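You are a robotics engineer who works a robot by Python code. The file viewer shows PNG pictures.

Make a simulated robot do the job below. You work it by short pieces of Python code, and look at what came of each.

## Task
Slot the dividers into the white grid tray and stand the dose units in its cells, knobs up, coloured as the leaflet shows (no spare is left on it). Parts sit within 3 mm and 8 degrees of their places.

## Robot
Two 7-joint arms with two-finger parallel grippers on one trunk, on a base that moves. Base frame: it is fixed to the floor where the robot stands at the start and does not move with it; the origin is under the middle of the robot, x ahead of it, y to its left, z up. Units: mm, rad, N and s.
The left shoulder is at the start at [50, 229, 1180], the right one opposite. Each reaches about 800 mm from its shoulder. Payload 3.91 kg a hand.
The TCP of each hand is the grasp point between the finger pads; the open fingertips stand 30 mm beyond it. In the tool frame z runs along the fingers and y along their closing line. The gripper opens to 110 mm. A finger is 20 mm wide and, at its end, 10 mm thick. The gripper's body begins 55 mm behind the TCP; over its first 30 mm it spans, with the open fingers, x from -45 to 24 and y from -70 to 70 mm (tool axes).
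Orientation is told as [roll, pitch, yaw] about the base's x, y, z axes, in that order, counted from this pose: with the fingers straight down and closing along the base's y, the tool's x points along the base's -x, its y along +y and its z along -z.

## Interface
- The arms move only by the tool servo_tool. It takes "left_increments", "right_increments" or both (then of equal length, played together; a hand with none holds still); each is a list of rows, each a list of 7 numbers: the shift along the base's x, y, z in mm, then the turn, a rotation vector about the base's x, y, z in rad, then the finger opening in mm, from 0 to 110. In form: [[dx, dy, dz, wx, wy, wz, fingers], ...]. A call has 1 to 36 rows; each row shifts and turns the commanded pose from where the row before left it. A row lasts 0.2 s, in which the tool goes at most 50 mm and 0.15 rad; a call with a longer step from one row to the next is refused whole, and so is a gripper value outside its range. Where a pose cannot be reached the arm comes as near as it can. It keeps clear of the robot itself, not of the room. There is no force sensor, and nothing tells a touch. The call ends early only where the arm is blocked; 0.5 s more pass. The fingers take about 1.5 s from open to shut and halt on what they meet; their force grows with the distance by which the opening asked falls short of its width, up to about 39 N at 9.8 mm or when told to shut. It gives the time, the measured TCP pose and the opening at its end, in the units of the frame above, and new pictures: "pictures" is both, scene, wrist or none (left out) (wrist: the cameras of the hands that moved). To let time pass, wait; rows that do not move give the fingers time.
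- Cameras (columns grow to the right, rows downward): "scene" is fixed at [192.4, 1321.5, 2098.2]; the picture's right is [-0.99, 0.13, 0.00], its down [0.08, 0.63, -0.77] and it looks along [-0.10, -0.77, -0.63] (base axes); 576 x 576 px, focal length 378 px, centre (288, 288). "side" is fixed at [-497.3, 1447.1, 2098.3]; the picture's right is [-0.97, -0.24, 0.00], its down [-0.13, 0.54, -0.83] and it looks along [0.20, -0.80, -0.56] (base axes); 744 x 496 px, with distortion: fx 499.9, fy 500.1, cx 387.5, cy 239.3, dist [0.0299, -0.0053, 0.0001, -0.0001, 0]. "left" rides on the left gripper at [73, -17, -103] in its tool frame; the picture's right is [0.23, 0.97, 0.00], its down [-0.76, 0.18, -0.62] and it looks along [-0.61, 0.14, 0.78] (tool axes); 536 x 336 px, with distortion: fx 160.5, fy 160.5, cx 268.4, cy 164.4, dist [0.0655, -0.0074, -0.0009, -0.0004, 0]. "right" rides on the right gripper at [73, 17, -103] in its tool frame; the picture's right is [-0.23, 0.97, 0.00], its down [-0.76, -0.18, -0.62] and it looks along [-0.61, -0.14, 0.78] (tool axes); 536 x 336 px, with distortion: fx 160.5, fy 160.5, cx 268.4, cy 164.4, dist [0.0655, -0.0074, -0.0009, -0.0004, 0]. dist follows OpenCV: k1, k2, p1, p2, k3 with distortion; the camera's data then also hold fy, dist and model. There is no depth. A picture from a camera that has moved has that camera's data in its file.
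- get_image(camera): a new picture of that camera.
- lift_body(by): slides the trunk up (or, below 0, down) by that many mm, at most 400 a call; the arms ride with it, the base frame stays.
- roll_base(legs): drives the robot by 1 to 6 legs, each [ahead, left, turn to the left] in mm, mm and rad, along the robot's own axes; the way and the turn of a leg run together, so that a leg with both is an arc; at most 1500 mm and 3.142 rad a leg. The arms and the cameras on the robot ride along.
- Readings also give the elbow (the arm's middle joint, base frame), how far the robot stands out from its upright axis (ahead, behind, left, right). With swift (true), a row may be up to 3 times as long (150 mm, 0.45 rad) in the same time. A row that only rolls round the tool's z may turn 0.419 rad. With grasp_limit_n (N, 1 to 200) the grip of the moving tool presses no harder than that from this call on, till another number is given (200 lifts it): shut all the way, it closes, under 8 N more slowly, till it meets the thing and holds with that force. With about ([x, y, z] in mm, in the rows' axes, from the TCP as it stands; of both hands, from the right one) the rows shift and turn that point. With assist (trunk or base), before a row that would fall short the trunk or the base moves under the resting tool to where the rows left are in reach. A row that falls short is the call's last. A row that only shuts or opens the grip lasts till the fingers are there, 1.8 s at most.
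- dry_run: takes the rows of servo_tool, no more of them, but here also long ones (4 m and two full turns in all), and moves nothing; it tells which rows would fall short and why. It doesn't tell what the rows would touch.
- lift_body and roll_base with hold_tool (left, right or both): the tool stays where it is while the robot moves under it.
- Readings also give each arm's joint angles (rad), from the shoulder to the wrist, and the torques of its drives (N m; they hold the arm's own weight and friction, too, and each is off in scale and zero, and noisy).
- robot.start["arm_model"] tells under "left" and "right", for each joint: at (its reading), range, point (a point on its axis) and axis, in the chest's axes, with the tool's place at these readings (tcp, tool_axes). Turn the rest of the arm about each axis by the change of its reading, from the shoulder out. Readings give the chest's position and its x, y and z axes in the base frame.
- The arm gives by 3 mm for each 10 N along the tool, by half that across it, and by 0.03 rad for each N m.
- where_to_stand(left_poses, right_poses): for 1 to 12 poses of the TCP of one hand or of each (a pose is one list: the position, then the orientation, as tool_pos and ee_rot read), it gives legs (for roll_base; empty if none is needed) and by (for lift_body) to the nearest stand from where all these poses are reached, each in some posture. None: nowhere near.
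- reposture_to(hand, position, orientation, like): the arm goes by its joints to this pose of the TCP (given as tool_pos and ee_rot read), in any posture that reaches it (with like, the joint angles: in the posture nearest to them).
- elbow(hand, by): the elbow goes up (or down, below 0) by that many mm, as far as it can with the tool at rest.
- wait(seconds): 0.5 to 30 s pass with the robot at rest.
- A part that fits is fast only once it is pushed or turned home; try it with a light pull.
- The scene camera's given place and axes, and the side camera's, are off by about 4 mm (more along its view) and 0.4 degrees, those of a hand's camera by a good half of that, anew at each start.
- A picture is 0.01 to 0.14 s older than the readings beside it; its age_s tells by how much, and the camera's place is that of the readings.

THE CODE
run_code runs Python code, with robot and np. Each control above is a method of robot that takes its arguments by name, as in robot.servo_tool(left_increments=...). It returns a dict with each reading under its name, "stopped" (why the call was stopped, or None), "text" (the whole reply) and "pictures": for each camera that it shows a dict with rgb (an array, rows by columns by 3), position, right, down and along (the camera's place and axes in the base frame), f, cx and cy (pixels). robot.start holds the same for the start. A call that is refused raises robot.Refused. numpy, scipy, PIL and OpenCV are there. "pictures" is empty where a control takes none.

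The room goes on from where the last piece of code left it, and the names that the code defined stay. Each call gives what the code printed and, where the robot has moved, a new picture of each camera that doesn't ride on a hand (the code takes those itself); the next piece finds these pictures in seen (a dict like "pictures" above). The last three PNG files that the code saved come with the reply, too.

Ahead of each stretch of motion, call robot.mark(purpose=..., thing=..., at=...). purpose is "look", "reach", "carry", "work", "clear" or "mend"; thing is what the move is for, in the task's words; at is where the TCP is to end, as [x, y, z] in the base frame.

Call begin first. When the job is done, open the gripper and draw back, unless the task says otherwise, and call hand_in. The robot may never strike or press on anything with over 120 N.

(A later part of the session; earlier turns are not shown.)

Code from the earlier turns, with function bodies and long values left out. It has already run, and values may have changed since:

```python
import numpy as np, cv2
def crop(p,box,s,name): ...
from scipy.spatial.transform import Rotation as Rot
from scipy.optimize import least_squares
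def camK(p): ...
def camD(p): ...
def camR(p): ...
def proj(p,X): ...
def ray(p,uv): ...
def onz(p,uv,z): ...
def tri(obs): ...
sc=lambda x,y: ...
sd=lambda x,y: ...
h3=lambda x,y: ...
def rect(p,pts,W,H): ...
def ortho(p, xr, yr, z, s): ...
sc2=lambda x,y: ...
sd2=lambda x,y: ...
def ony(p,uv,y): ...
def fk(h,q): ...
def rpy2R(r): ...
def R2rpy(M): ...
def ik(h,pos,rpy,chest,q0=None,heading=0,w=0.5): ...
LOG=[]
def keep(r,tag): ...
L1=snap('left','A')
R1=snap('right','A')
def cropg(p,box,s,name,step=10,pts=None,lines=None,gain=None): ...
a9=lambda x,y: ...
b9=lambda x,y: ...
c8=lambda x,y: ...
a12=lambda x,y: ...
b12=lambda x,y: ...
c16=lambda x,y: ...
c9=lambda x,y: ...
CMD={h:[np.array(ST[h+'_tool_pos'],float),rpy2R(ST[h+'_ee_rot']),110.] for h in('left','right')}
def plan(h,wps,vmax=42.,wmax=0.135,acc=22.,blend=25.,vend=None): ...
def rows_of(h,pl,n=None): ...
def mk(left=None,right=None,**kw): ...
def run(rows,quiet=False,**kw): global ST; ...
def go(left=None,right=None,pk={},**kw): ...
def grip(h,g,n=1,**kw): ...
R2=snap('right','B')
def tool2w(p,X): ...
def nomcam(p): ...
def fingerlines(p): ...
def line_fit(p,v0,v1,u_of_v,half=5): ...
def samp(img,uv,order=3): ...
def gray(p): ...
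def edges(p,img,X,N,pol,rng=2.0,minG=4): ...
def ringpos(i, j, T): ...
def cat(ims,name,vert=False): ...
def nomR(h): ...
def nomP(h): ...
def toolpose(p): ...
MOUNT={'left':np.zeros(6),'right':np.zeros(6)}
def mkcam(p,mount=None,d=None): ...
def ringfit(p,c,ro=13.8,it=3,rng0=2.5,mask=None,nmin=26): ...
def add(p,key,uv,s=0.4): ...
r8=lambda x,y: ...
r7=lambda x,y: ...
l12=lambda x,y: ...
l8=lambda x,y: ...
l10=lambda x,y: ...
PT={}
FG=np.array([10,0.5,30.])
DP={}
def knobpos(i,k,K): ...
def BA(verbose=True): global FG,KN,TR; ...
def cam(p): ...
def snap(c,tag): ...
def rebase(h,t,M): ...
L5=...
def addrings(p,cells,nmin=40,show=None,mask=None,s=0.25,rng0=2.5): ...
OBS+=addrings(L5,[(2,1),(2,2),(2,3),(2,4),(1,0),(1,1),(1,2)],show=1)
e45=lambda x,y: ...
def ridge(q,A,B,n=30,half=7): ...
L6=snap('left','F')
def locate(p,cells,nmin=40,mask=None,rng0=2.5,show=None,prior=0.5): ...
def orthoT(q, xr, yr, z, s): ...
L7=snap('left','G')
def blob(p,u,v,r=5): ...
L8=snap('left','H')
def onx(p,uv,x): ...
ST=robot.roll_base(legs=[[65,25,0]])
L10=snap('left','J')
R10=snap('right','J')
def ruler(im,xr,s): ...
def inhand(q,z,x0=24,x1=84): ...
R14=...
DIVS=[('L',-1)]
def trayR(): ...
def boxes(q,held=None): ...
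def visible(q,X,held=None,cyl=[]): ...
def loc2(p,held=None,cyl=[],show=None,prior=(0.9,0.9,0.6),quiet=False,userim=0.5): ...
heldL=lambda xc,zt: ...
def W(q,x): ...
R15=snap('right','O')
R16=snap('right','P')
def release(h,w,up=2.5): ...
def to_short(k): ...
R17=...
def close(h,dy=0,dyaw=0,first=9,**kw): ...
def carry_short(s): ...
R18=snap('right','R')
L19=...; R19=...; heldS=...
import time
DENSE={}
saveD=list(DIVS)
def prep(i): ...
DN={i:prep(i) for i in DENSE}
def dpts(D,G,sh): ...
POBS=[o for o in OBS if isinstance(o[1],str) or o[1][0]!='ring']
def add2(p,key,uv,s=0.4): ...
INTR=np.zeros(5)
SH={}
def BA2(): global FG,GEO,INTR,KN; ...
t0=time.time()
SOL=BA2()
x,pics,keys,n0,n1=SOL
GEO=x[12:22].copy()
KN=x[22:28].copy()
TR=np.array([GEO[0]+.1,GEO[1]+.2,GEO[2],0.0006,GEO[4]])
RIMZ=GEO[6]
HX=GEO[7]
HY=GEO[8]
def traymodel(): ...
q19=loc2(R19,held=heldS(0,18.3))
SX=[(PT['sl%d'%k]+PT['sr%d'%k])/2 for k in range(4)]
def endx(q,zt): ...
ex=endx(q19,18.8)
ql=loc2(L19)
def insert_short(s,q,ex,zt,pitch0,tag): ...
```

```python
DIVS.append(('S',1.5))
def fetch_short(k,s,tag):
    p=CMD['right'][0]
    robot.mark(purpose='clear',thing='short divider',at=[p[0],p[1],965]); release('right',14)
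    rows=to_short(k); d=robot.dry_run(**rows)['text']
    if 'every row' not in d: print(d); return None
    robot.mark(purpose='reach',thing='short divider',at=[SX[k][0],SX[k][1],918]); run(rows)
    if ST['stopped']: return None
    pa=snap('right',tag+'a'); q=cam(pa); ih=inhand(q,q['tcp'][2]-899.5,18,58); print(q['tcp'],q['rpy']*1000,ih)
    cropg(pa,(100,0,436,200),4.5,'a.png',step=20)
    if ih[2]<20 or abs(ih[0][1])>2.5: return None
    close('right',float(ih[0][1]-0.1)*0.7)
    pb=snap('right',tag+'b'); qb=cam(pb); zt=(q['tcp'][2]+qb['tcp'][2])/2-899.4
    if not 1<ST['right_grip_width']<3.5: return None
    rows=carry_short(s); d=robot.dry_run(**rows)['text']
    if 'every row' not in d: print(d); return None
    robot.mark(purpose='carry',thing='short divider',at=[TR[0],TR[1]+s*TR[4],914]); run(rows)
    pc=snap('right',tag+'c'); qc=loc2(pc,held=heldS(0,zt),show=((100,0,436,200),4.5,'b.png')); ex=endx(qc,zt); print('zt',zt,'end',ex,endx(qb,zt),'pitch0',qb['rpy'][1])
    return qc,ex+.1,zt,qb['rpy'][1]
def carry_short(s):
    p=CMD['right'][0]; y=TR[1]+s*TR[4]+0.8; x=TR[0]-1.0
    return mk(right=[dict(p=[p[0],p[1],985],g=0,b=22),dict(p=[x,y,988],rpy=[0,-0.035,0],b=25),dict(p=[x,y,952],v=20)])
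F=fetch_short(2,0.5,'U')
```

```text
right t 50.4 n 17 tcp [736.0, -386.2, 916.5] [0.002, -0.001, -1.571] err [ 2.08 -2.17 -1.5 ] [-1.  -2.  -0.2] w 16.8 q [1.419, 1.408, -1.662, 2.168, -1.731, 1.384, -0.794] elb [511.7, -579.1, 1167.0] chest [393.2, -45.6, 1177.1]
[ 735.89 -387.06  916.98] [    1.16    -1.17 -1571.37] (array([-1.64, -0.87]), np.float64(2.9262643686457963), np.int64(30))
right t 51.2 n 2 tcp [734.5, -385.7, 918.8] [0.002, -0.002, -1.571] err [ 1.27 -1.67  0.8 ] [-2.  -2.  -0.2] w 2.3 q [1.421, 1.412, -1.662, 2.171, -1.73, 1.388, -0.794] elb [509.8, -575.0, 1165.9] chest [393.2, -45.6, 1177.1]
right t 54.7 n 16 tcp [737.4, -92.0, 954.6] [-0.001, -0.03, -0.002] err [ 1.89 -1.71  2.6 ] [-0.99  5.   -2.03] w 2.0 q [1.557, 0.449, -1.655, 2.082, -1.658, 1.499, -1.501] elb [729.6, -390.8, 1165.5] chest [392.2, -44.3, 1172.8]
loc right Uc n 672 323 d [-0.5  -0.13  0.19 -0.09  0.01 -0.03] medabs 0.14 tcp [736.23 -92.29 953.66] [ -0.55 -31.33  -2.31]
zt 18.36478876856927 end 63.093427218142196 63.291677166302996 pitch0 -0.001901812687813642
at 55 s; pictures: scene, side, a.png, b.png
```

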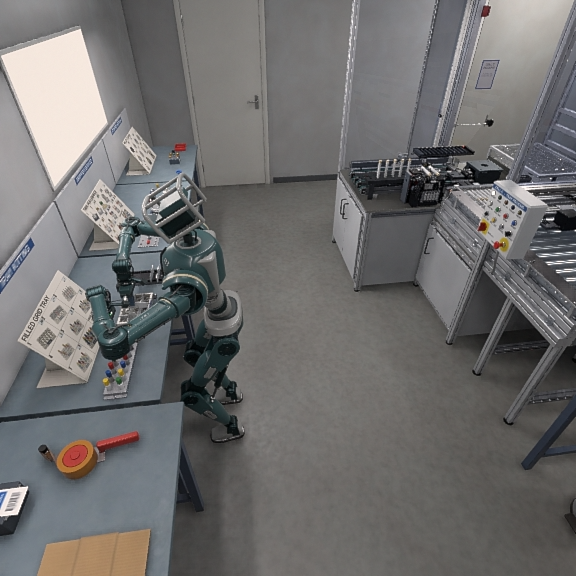

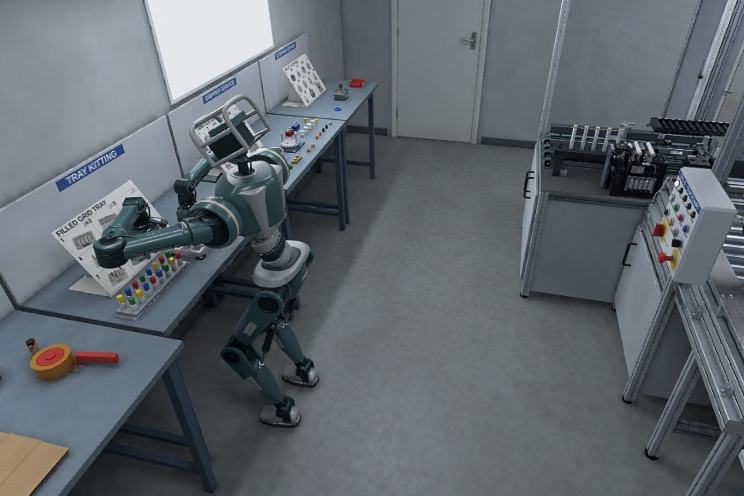

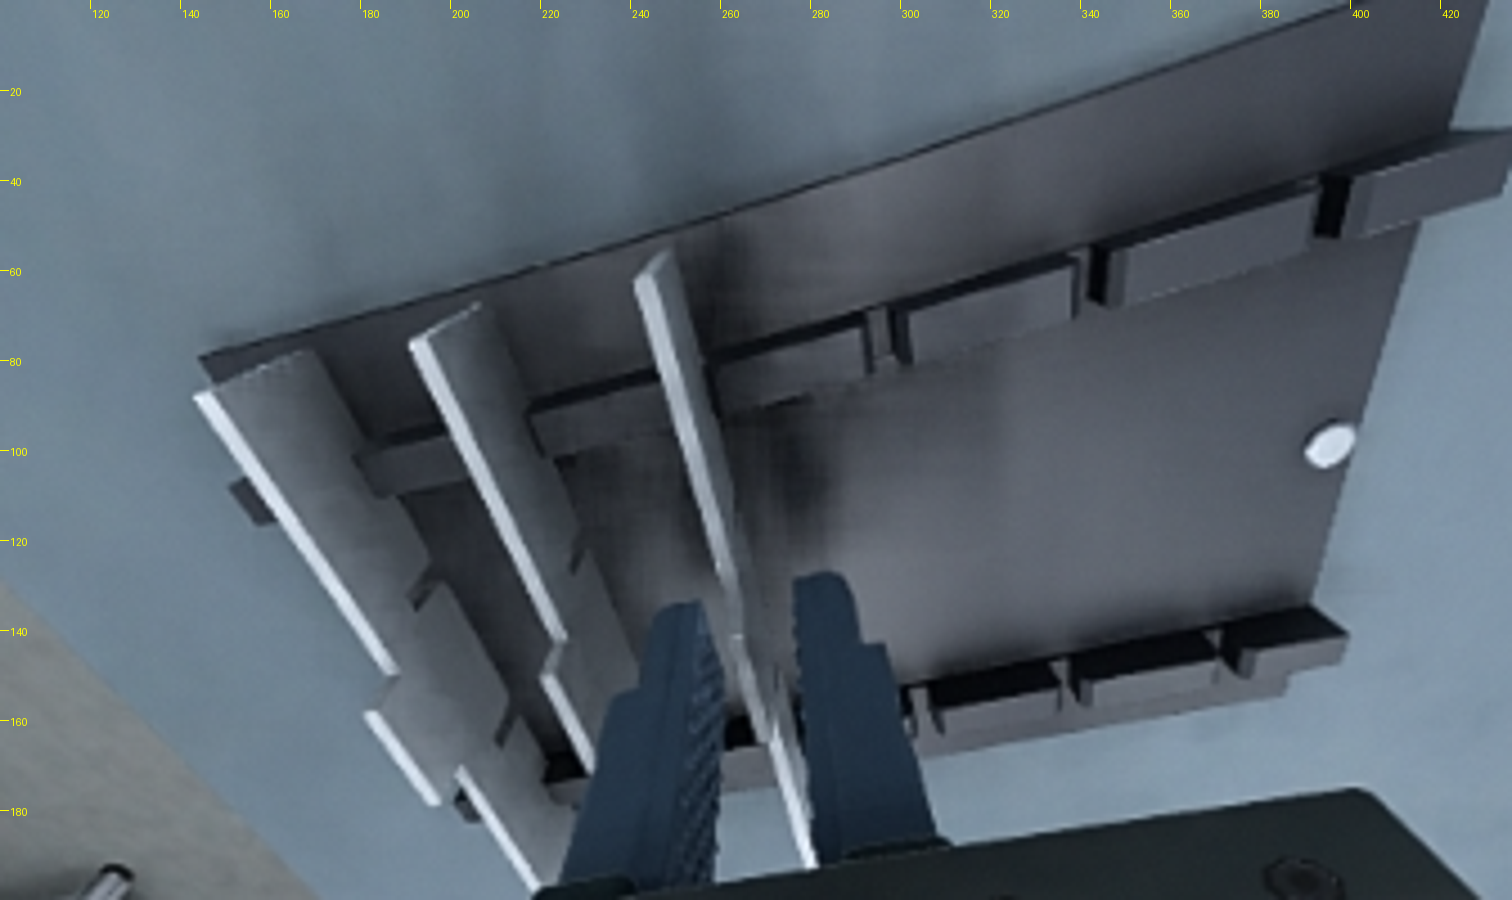

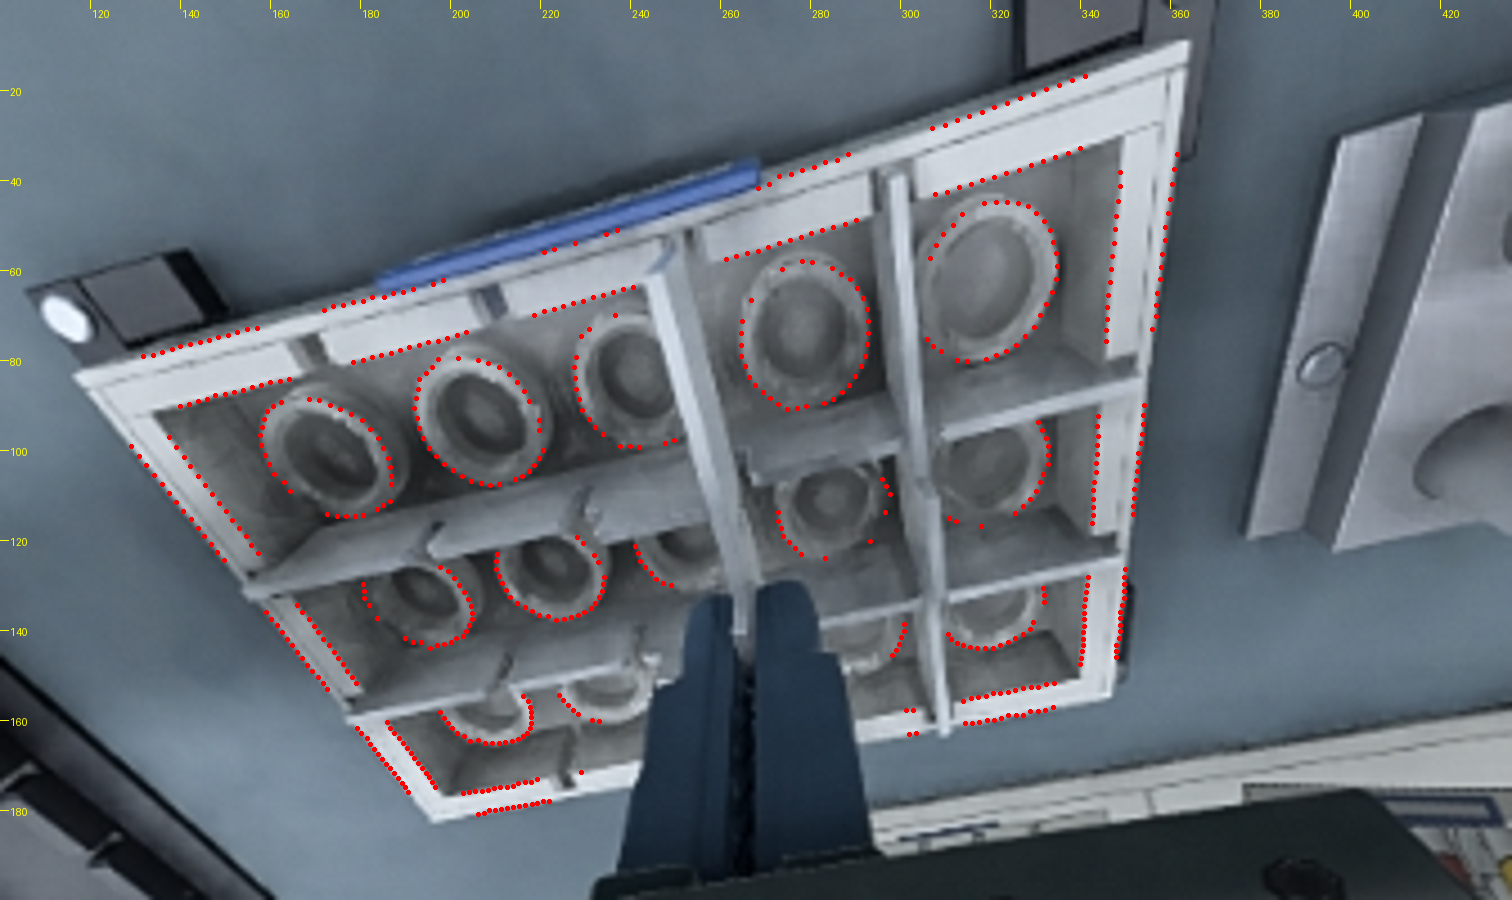

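```python
def insert_short(s,q,ex,zt,pitch0,tag):
    zb=zt+31.7; nb=W(q,[ex-.1,0.25,zb]); fb=W(q,[ex-124.4,-0.05,zb]); sy=TR[1]+s*TR[4]
    dy=sy-(nb[1]+fb[1])/2; dyaw=0.5*(TR[3]-(fb[1]-nb[1])/124.); dx=(TR[0]-62.7+2.0)-nb[0]; dz=(RIMZ-2.3)-nb[2]; dp=pitch0-q['rpy'][1]
    print('dx,dy,dz,dyaw,dp',np.array([dx,dy,dz,dyaw*1e3,dp*1e3]))
    robot.mark(purpose='carry',thing='short divider',at=[TR[0],sy,914])
    rows=[[dx*.6,dy*.7,-2,0,0,dyaw,0],[dx*.4,dy*.3,-2,0,0,0,0],[0,0,(dz+4)/2,0,0,0,0],[0,0,(dz+4)/2,0,0,0,0],[-2.2,0,0,0,0,0,0],[zb*dp/2,0,-2.6,0,dp/2,0,0],[zb*dp/2+.4,0,-3,0,dp/2,0,0],[0,0,-2,0,0,0,0]]
    run({'right_increments':[[float(v) for v in r] for r in rows]})
    p=snap('right',tag); q2=loc2(p,held=heldS(0,zt)); ex2=endx(q2,zt); nb=W(q2,[ex2,0.25,zb]); fb=W(q2,[ex2-124.3,-0.05,zb]); print('end',ex2,'near',nb,'far',fb,'ty',sy)
    if max(nb[2],fb[2])>RIMZ-4 or abs(ex2-ex)>0.6: print('NOT IN'); cropg(p,(100,0,436,200),4.5,'b.png',step=20); return False
    dz=(864.5+zb)-q2['tcp'][2]-2.2; ddx=np.clip(TR[0]-(nb[0]+fb[0])/2,-.6,.6)*.5; ddy=np.clip(sy-(nb[1]+fb[1])/2,-.6,.6)
    run({'right_increments':[[float(ddx),float(ddy),-3,0,0,0,0]]+[[0,0,float((dz+3)*f),0,0,0,0] for f in(.28,.32,.25,.15)]})
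    p=snap('right',tag+'2'); q3=loc2(p,held=heldS(0,zt)); ex3=endx(q3,zt); nb=W(q3,[ex3,0.25,zb]); fb=W(q3,[ex3-124.3,-0.05,zb]); print('end',ex3,'near',nb,'far',fb,ST['right_joint torques'])
    cropg(p,(100,0,436,200),4.5,'b.png',step=20)
    return max(nb[2],fb[2])<866
print(insert_short(0.5,*F,'V'))
```

```text
dx,dy,dz,dyaw,dp [  1.08   1.13 -13.71   2.66  29.42]
right t 56.8 n 8 tcp [738.0, -91.7, 932.2] [0.004, -0.005, 0.005] err [ 1.74 -2.54  1.51] [3.92 0.59 2.36] w 2.0 q [1.511, 0.449, -1.684, 2.051, -1.688, 1.468, -1.534] elb [730.6, -391.2, 1151.6] chest [392.1, -44.2, 1172.8]
loc right V n 623 301 d [ 0.26 -0.15 -0.24 -0.08 -0.11 -0.21] medabs 0.12 tcp [737.85 -91.84 931.5 ] [ 4.68 -5.01  4.27]
end 63.09303468329373 near [675.   -91.62 881.12] far [799.3  -91.39 881.74] ty -91.08674967652006
right t 57.9 n 5 tcp [739.1, -90.7, 916.0] [0.005, -0.003, 0.005] err [ 3.14 -1.97  4.45] [4.91 2.6  2.36] w 2.0 q [1.482, 0.443, -1.709, 2.039, -1.724, 1.445, -1.538] elb [731.4, -388.6, 1143.2] chest [392.0, -44.2, 1173.0]
loc right V2 n 571 293 d [-0.67 -0.06 -0.51  0.08  0.18 -0.22] medabs 0.14 tcp [737.72 -91.   915.57] [ 4.61 -2.82  4.64]
end 63.142728105541906 near [674.72 -90.81 865.33] far [799.02 -90.53 865.68] [9.59, 0.92, 3.05, 0.27, -0.27, -0.01, -0.12]
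True
at 58 s; pictures: scene, side, b.png
```

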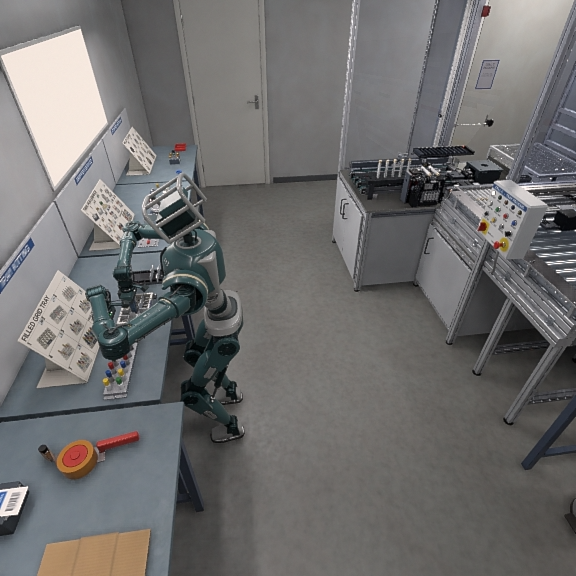

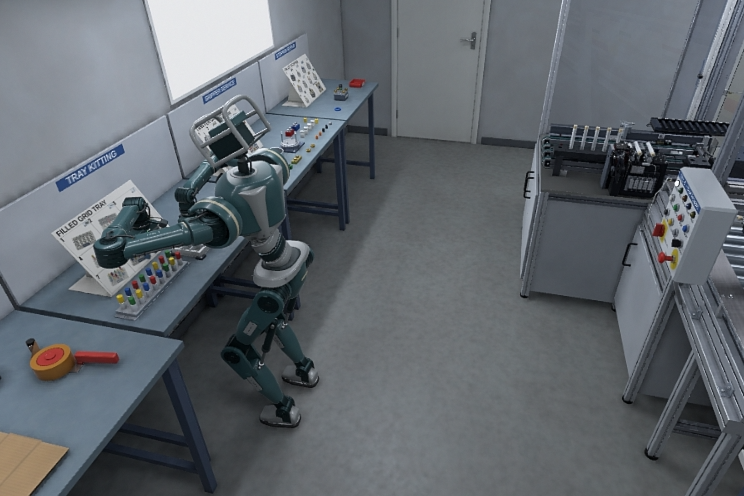

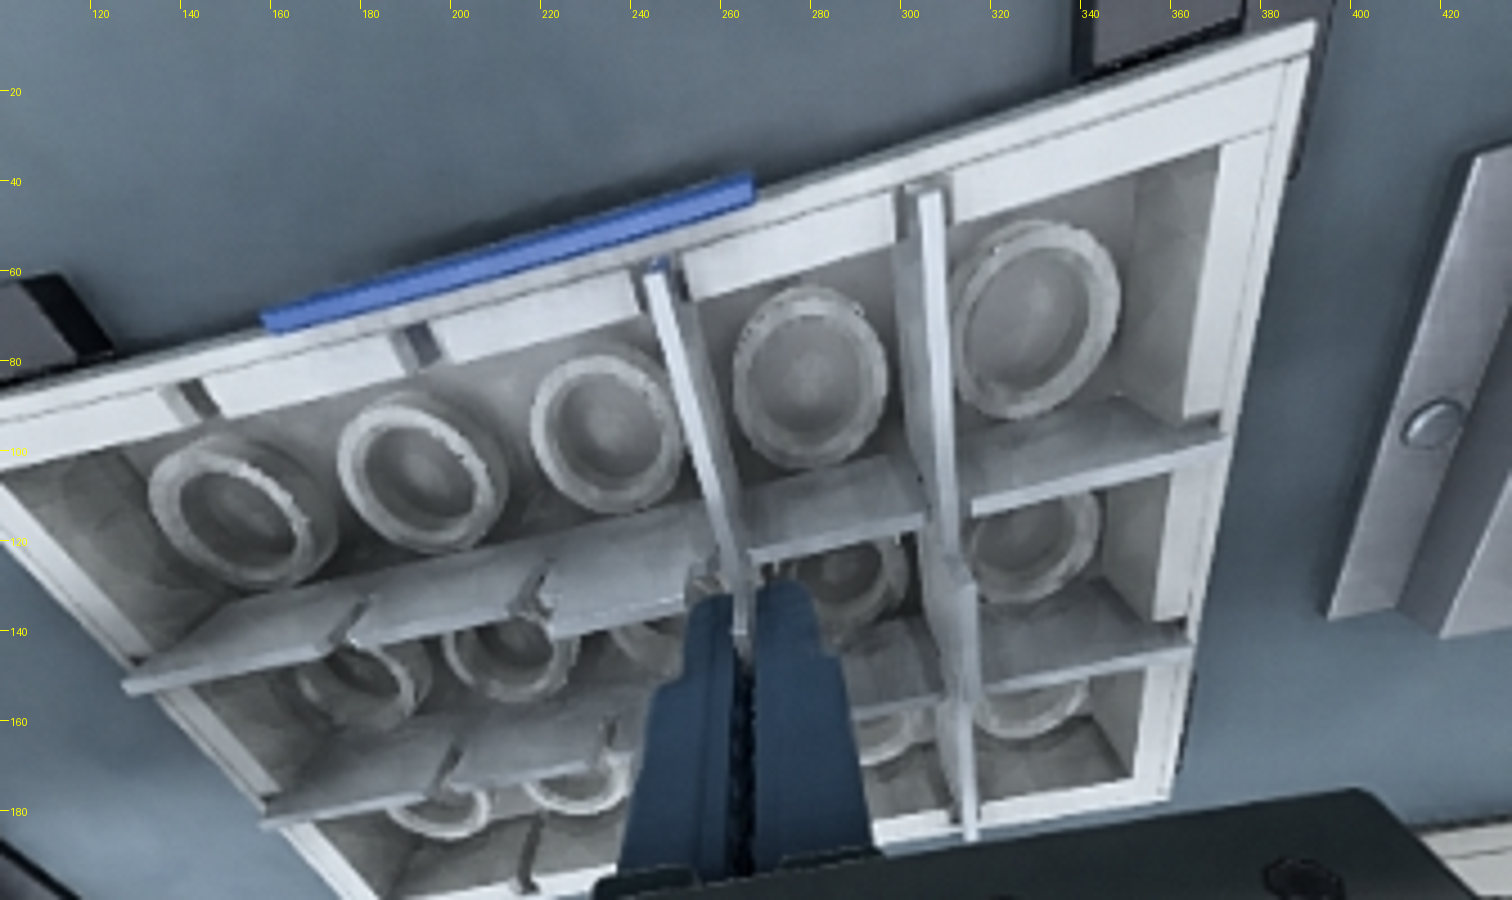

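```python
DIVS.append(('S',0.5)); CMD['right'][0]=CMD['right'][0]+[1.4,-1.7,0.5]
def carry_short(s):
    p=CMD['right'][0]; y=TR[1]+s*TR[4]; x=TR[0]
    return mk(right=[dict(p=[p[0],p[1],985],g=0,b=22),dict(p=[x,y,988],rpy=[0,-0.035,0],b=25),dict(p=[x,y,952],v=20)])
F=fetch_short(1,-0.5,'W')
if F and abs(F[1]-62.2)<3.5 and len(F[0]['res'][0])>400: print(insert_short(-0.5,*F,'X'))
```

```text
right t 62.1 n 16 tcp [699.8, -384.7, 916.7] [-0.003, -0.003, -1.565] err [-0.4  -0.11 -1.3 ] [-3.01  2.99  5.79] w 17.0 q [1.377, 1.501, -1.662, 2.286, -1.77, 1.368, -0.768] elb [481.8, -579.1, 1171.4] chest [392.1, -45.7, 1182.2]
[ 699.68 -385.92  917.2 ] [   -1.5     -2.39 -1565.26] (array([4.02, 1.42]), np.float64(2.8942532819234943), np.int64(15))
at 62 s; pictures: scene, side, a.png
```

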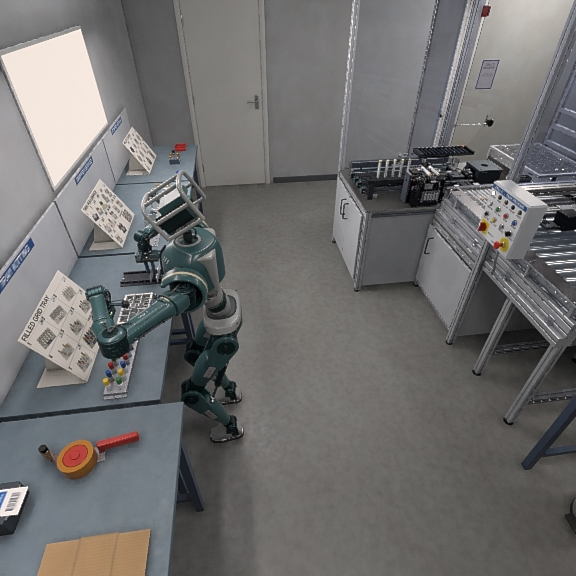

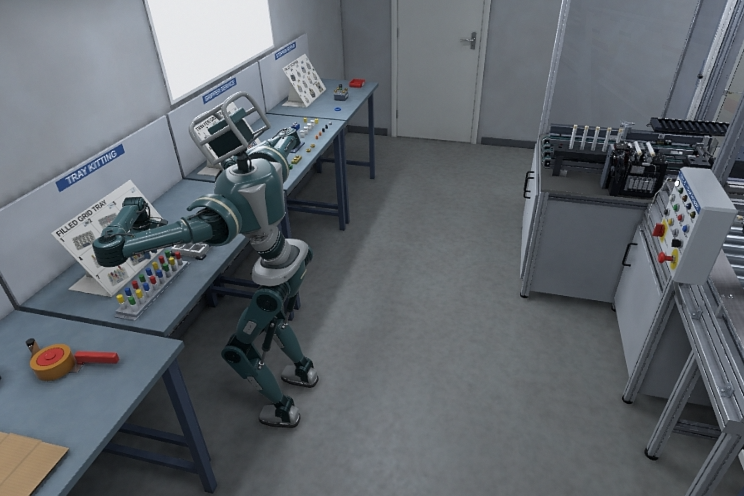

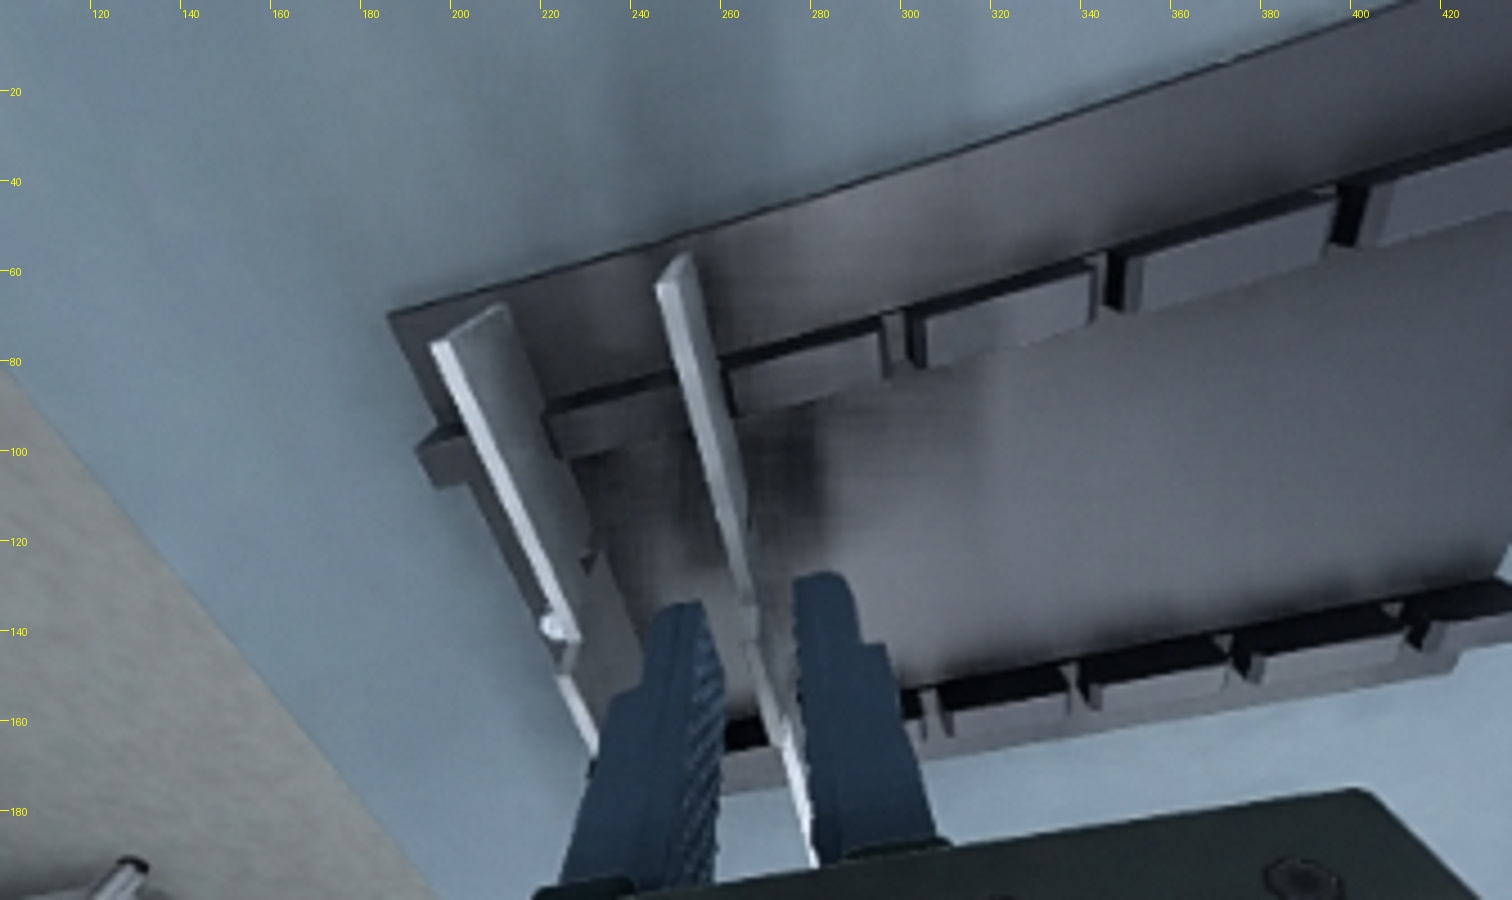

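```python
def ridge(q,A,B,n=30,rng=4.):
    X=np.linspace(A,B,n); d=(X[-1]-X[0]); d/=np.linalg.norm(d); N=np.tile(np.cross(d,[0,0,1.]),(n,1))
    a,_,ga,oa=edges(q,q['g'],X-1.5*N,N,+1,rng=rng); b,_,gb,ob=edges(q,q['g'],X+1.5*N,N,-1,rng=rng)
    ok=oa&ob; Pa=onz(q,a,A[2]);Pb=onz(q,b,A[2]); return ((Pa+Pb)/2)[ok],np.linalg.norm(Pa-Pb,axis=1)[ok]
def reach_short(k):
    p=CMD['right'][0]
    robot.mark(purpose='clear',thing='short divider',at=[p[0],p[1],965]); release('right',14)
    rows=to_short(k); d=robot.dry_run(**rows)['text']
    if 'every row' not in d: print(d); return False
    robot.mark(purpose='reach',thing='short divider',at=[SX[k][0],SX[k][1],918]); run(rows)
    return not ST['stopped']
def take_short(s,tag):
    pa=snap('right',tag+'a'); q=cam(pa); ih=inhand(q,q['tcp'][2]-899.5,18,58); print(q['tcp'],q['rpy']*1000,ih)
    cropg(pa,(100,0,436,200),4.5,'a.png',step=20)
    if ih[2]<12 or abs(ih[0][1])>2.5: return None
    close('right',float(ih[0][1]-0.1)*0.7)
    pb=snap('right',tag+'b'); qb=cam(pb); zt=(q['tcp'][2]+qb['tcp'][2])/2-899.4
    if not 1<ST['right_grip_width']<3.5: return None
    rows=carry_short(s); d=robot.dry_run(**rows)['text']
    if 'every row' not in d: print(d); return None
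    robot.mark(purpose='carry',thing='short divider',at=[TR[0],TR[1]+s*TR[4],914]); run(rows)
    pc=snap('right',tag+'c'); qc=loc2(pc,held=heldS(0,zt),show=((100,0,436,200),4.5,'c.png')); ex=endx(qc,zt); print('zt',zt,'end',ex,endx(qb,zt),'pitch0',qb['rpy'][1])
    return qc,ex+.1,zt,qb['rpy'][1]
F=take_short(-0.5,'W')
if F and abs(F[1]-62.2)<3 and len(F[0]['res'][0])>400: print(insert_short(-0.5,*F,'X'))
```

```text
[ 699.68 -385.92  917.2 ] [   -1.5     -2.39 -1565.26] (array([6.33, 1.35]), np.float64(2.9193585713149073), np.int64(30))
right t 63.1 n 2 tcp [699.6, -383.5, 917.2] [-0.003, -0.003, -1.565] err [-1.48  1.09 -0.8 ] [-3.01  2.99  5.79] w 2.2 q [1.377, 1.497, -1.66, 2.283, -1.768, 1.37, -0.77] elb [485.5, -582.6, 1172.1] chest [392.1, -45.8, 1182.2]
right t 66.8 n 16 tcp [735.5, -128.7, 953.3] [0.004, -0.03, 0.001] err [-1.01  0.25  1.3 ] [4.   5.   1.13] w 2.2 q [1.52, 0.585, -1.658, 2.154, -1.702, 1.494, -1.564] elb [712.4, -429.5, 1165.7] chest [392.4, -46.2, 1181.8]
loc right Wc n 629 285 d [ 0.34  0.29 -0.1  -0.14 -0.02 -2.03] medabs 0.16 tcp [ 735.79 -129.24  952.58] [  3.43 -31.18  -1.16]
zt 17.902775515054486 end 62.050527315032134 62.942921157097345 pitch0 -0.0023315407788047082
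dx,dy,dz,dyaw,dp [  0.49   0.02 -13.14   2.09  28.85]
right t 68.6 n 8 tcp [736.8, -128.9, 932.9] [-0.002, -0.006, 0.001] err [0.16 0.03 1.64] [-2.06  0.15 -1.1 ] w 2.2 q [1.48, 0.576, -1.686, 2.121, -1.73, 1.473, -1.583] elb [711.3, -425.3, 1157.9] chest [392.4, -46.3, 1181.8]
loc right X n 579 262 d [-0.03  0.05 -0.12  0.04 -0.03  0.05] medabs 0.17 tcp [ 736.4  -129.4   931.86] [-2.34 -7.21  0.59]
end 62.15016765194578 near [ 674.61 -129.31  881.81] far [ 798.9  -129.53  882.71] ty -128.952161655103
right t 69.9 n 5 tcp [736.8, -127.9, 915.0] [-0.002, -0.003, -0.001] err [0.29 0.56 3.7 ] [-2.06  3.15 -3.1 ] w 2.2 q [1.447, 0.569, -1.71, 2.101, -1.768, 1.449, -1.59] elb [713.0, -426.8, 1148.6] chest [390.7, -45.0, 1181.8]
loc right X2 n 519 253 d [-0.28 -0.03  0.54 -0.1   0.16  0.69] medabs 0.18 tcp [ 736.19 -128.75  915.07] [-2.57 -3.03  0.81]
end 62.10038707118564 near [ 674.24 -128.68  865.28] far [ 798.54 -128.88  865.66] [8.92, -0.03, 3.59, -0.51, -0.57, -0.3, -0.06]
True
at 70 s; pictures: scene, side, a.png, c.png, b.png
```

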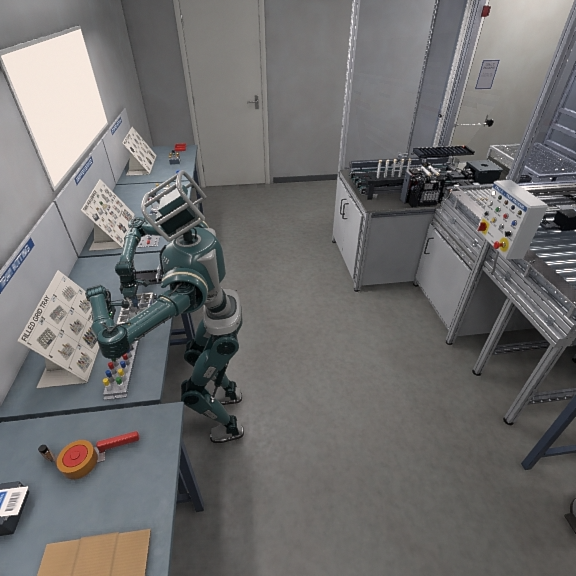

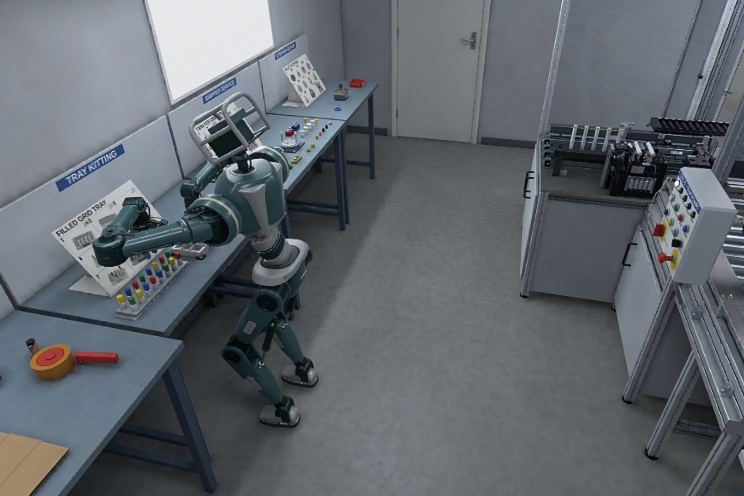

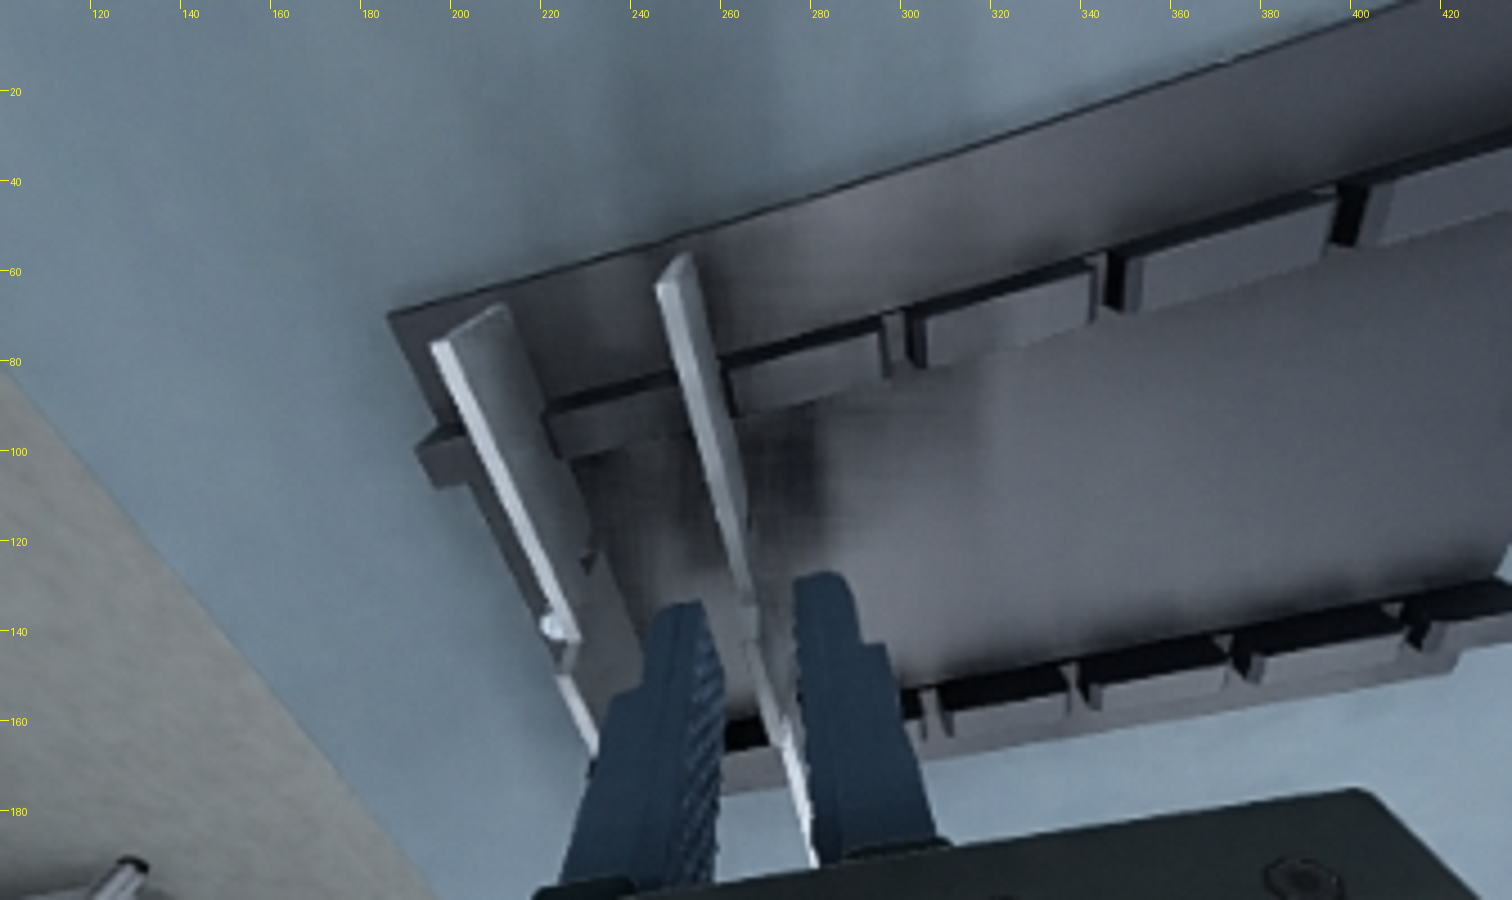

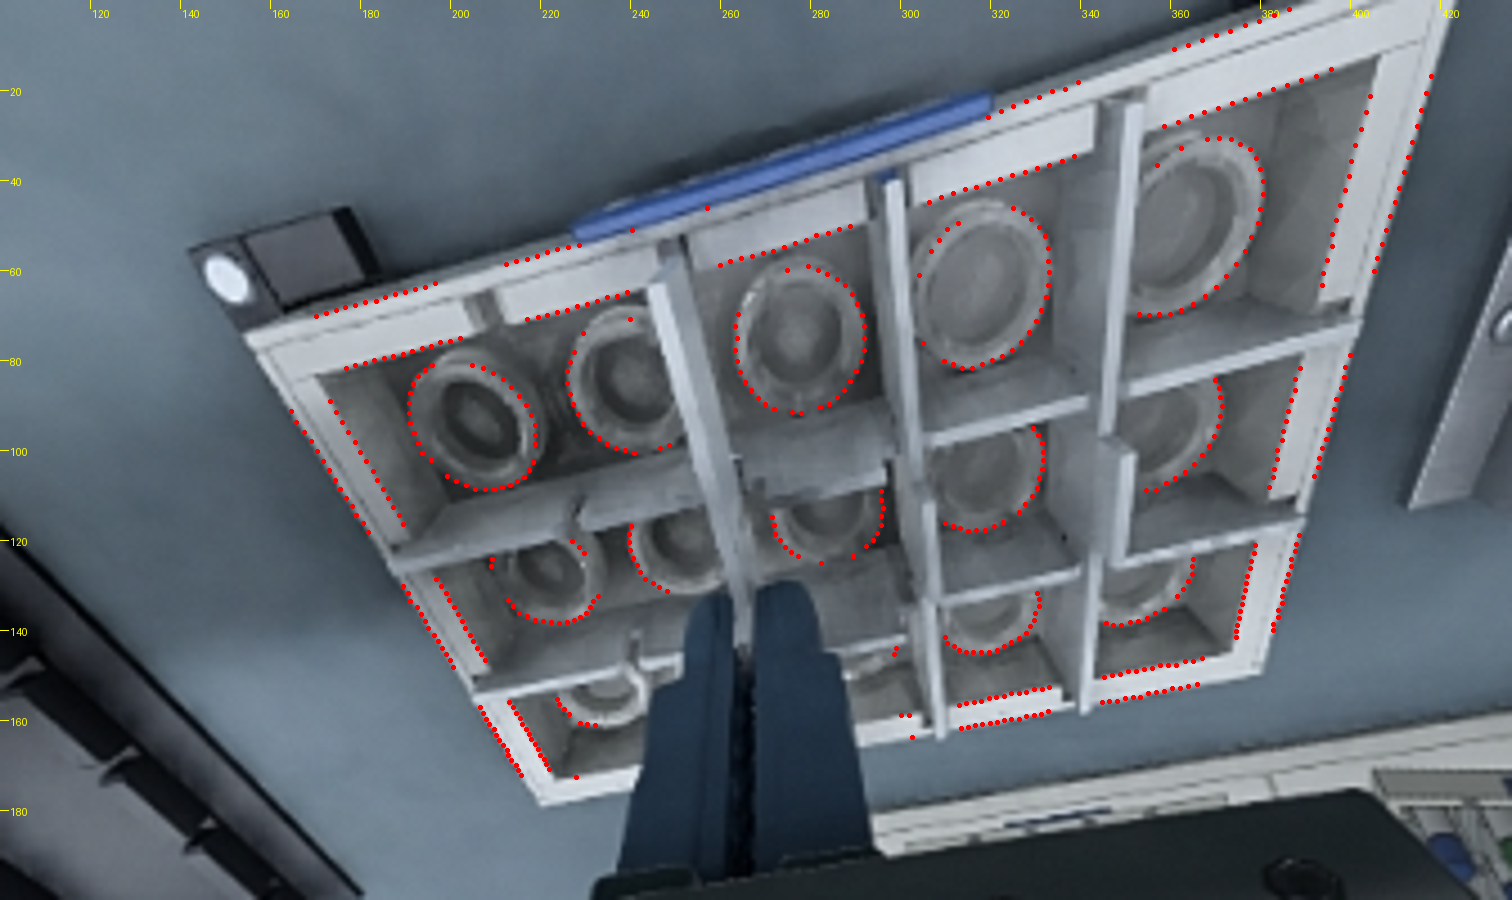

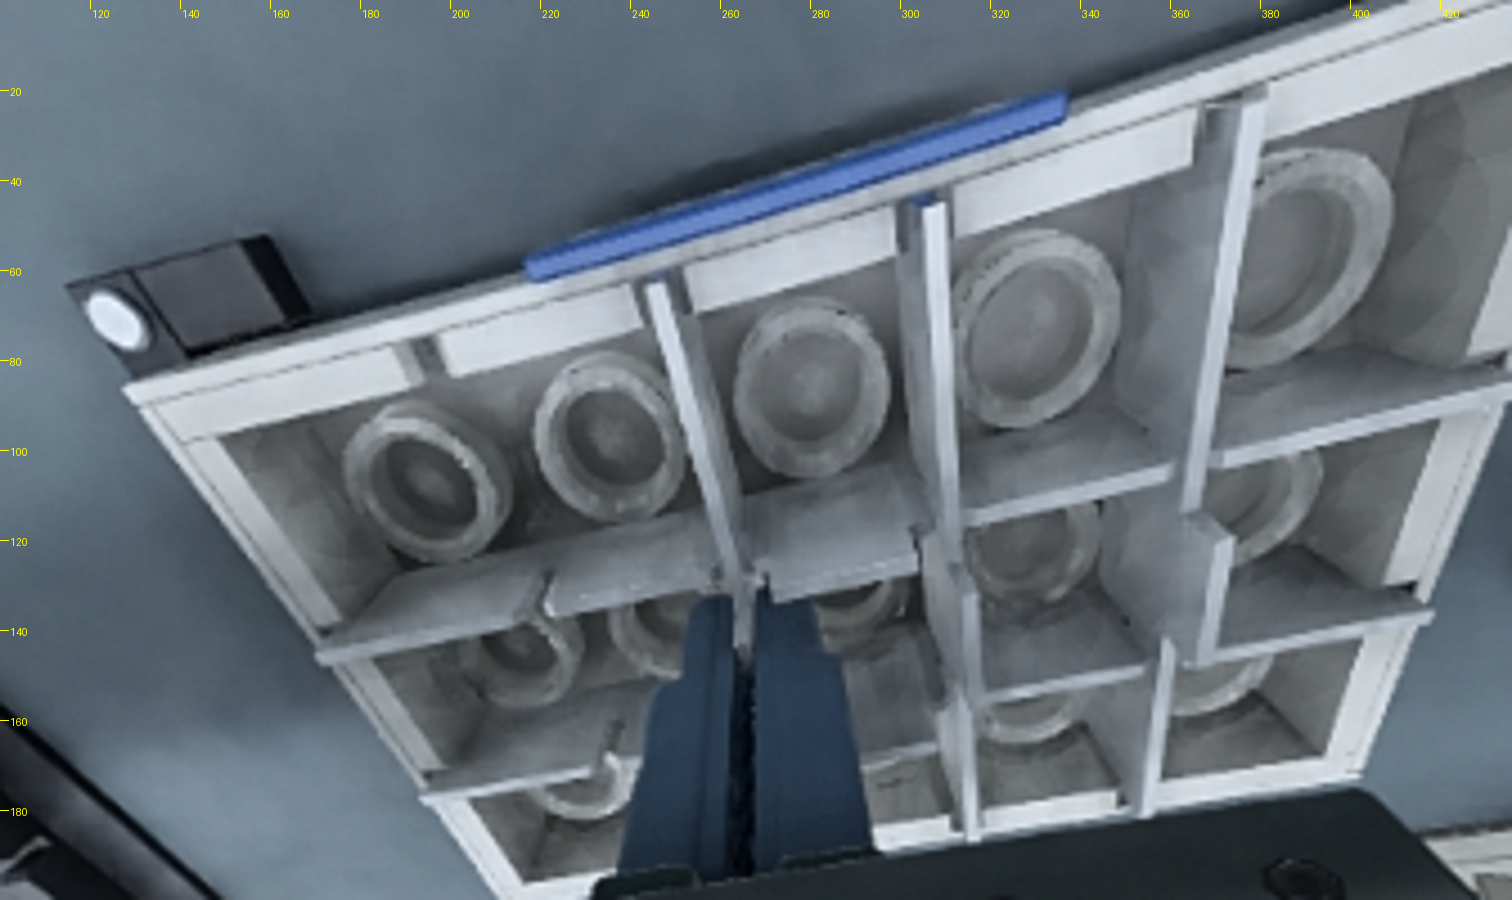

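```python
DIVS.append(('S',-0.5)); SX[0]=SX[0]+[0.6,0,0]
if reach_short(0):
    F=take_short(-1.5,'Y')
    if F and abs(F[1]-62.2)<3 and len(F[0]['res'][0])>400: print(insert_short(-1.5,*F,'Z'))
```

```text
right t 74.5 n 16 tcp [667.5, -384.7, 916.8] [-0.001, 0.001, -1.567] err [ 0.67 -0.22 -1.2 ] [1.  1.  3.8] w 16.1 q [1.415, 1.597, -1.716, 2.391, -1.789, 1.365, -0.757] elb [455.1, -586.7, 1171.9] chest [393.4, -46.1, 1177.5]
[ 667.22 -385.23  916.73] [   -2.35     1.01 -1566.82] (array([ 3.65, -0.84]), np.float64(3.0383013361401225), np.int64(20))
right t 75.3 n 2 tcp [666.7, -384.6, 917.5] [-0.001, 0.001, -1.567] err [ 0.53 -0.12 -0.5 ] [1.  1.  3.8] w 2.2 q [1.415, 1.599, -1.716, 2.395, -1.789, 1.365, -0.757] elb [451.0, -583.7, 1173.5] chest [393.4, -46.1, 1177.5]
right t 79.0 n 16 tcp [734.2, -166.8, 951.9] [0.005, -0.033, 0.004] err [-2.31  0.02 -0.1 ] [4.99 2.01 4.17] w 2.0 q [1.52, 0.723, -1.646, 2.215, -1.702, 1.499, -1.642] elb [689.3, -465.0, 1161.6] chest [393.3, -46.2, 1177.1]
loc right Yc n 582 263 d [ 0.88  0.6   0.42  0.08 -0.15 -0.09] medabs 0.12 tcp [ 735.68 -166.69  952.3 ] [  5.04 -34.1    2.5 ]
zt 17.817168742884633 end 61.64981746832995 62.44848157329713 pitch0 0.00048463829212996856
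dx,dy,dz,dyaw,dp [  0.06  -0.48 -12.78   0.26  34.58]
right t 80.9 n 8 tcp [735.7, -168.3, 932.3] [0.003, 0.005, 0.003] err [-0.78 -1.    0.68] [2.98 5.42 2.74] w 2.0 q [1.484, 0.719, -1.674, 2.18, -1.712, 1.473, -1.674] elb [687.7, -462.2, 1156.4] chest [391.9, -45.4, 1176.5]
loc right Z n 524 245 d [ 0.29  0.43  0.38  0.11 -0.07 -1.22] medabs 0.15 tcp [ 735.53 -167.53  932.92] [2.97 3.69 2.78]
end 61.75088857835016 near [ 673.6  -167.31  883.63] far [ 797.9  -167.26  883.17] ty -166.81757363368592
right t 82.0 n 5 tcp [736.5, -166.5, 914.2] [0.002, 0.003, 0.005] err [-0.28  0.33  3.68] [1.98 3.42 4.74] w 2.0 q [1.445, 0.705, -1.714, 2.157, -1.773, 1.438, -1.674] elb [688.7, -461.4, 1147.9] chest [391.7, -45.8, 1181.9]
loc right Z2 n 432 220 d [-0.97  0.3   0.85 -0.08 -0.07 -2.09] medabs 0.16 tcp [ 735.78 -166.52  914.62] [1.53 1.83 3.17]
end 61.8009324522441 near [ 673.88 -166.39  865.21] far [ 798.18 -166.3   864.98] [7.23, -0.12, 2.39, 0.05, 0.07, -0.32, -0.12]
True
at 82 s; pictures: scene, side, a.png, c.png, b.png
```

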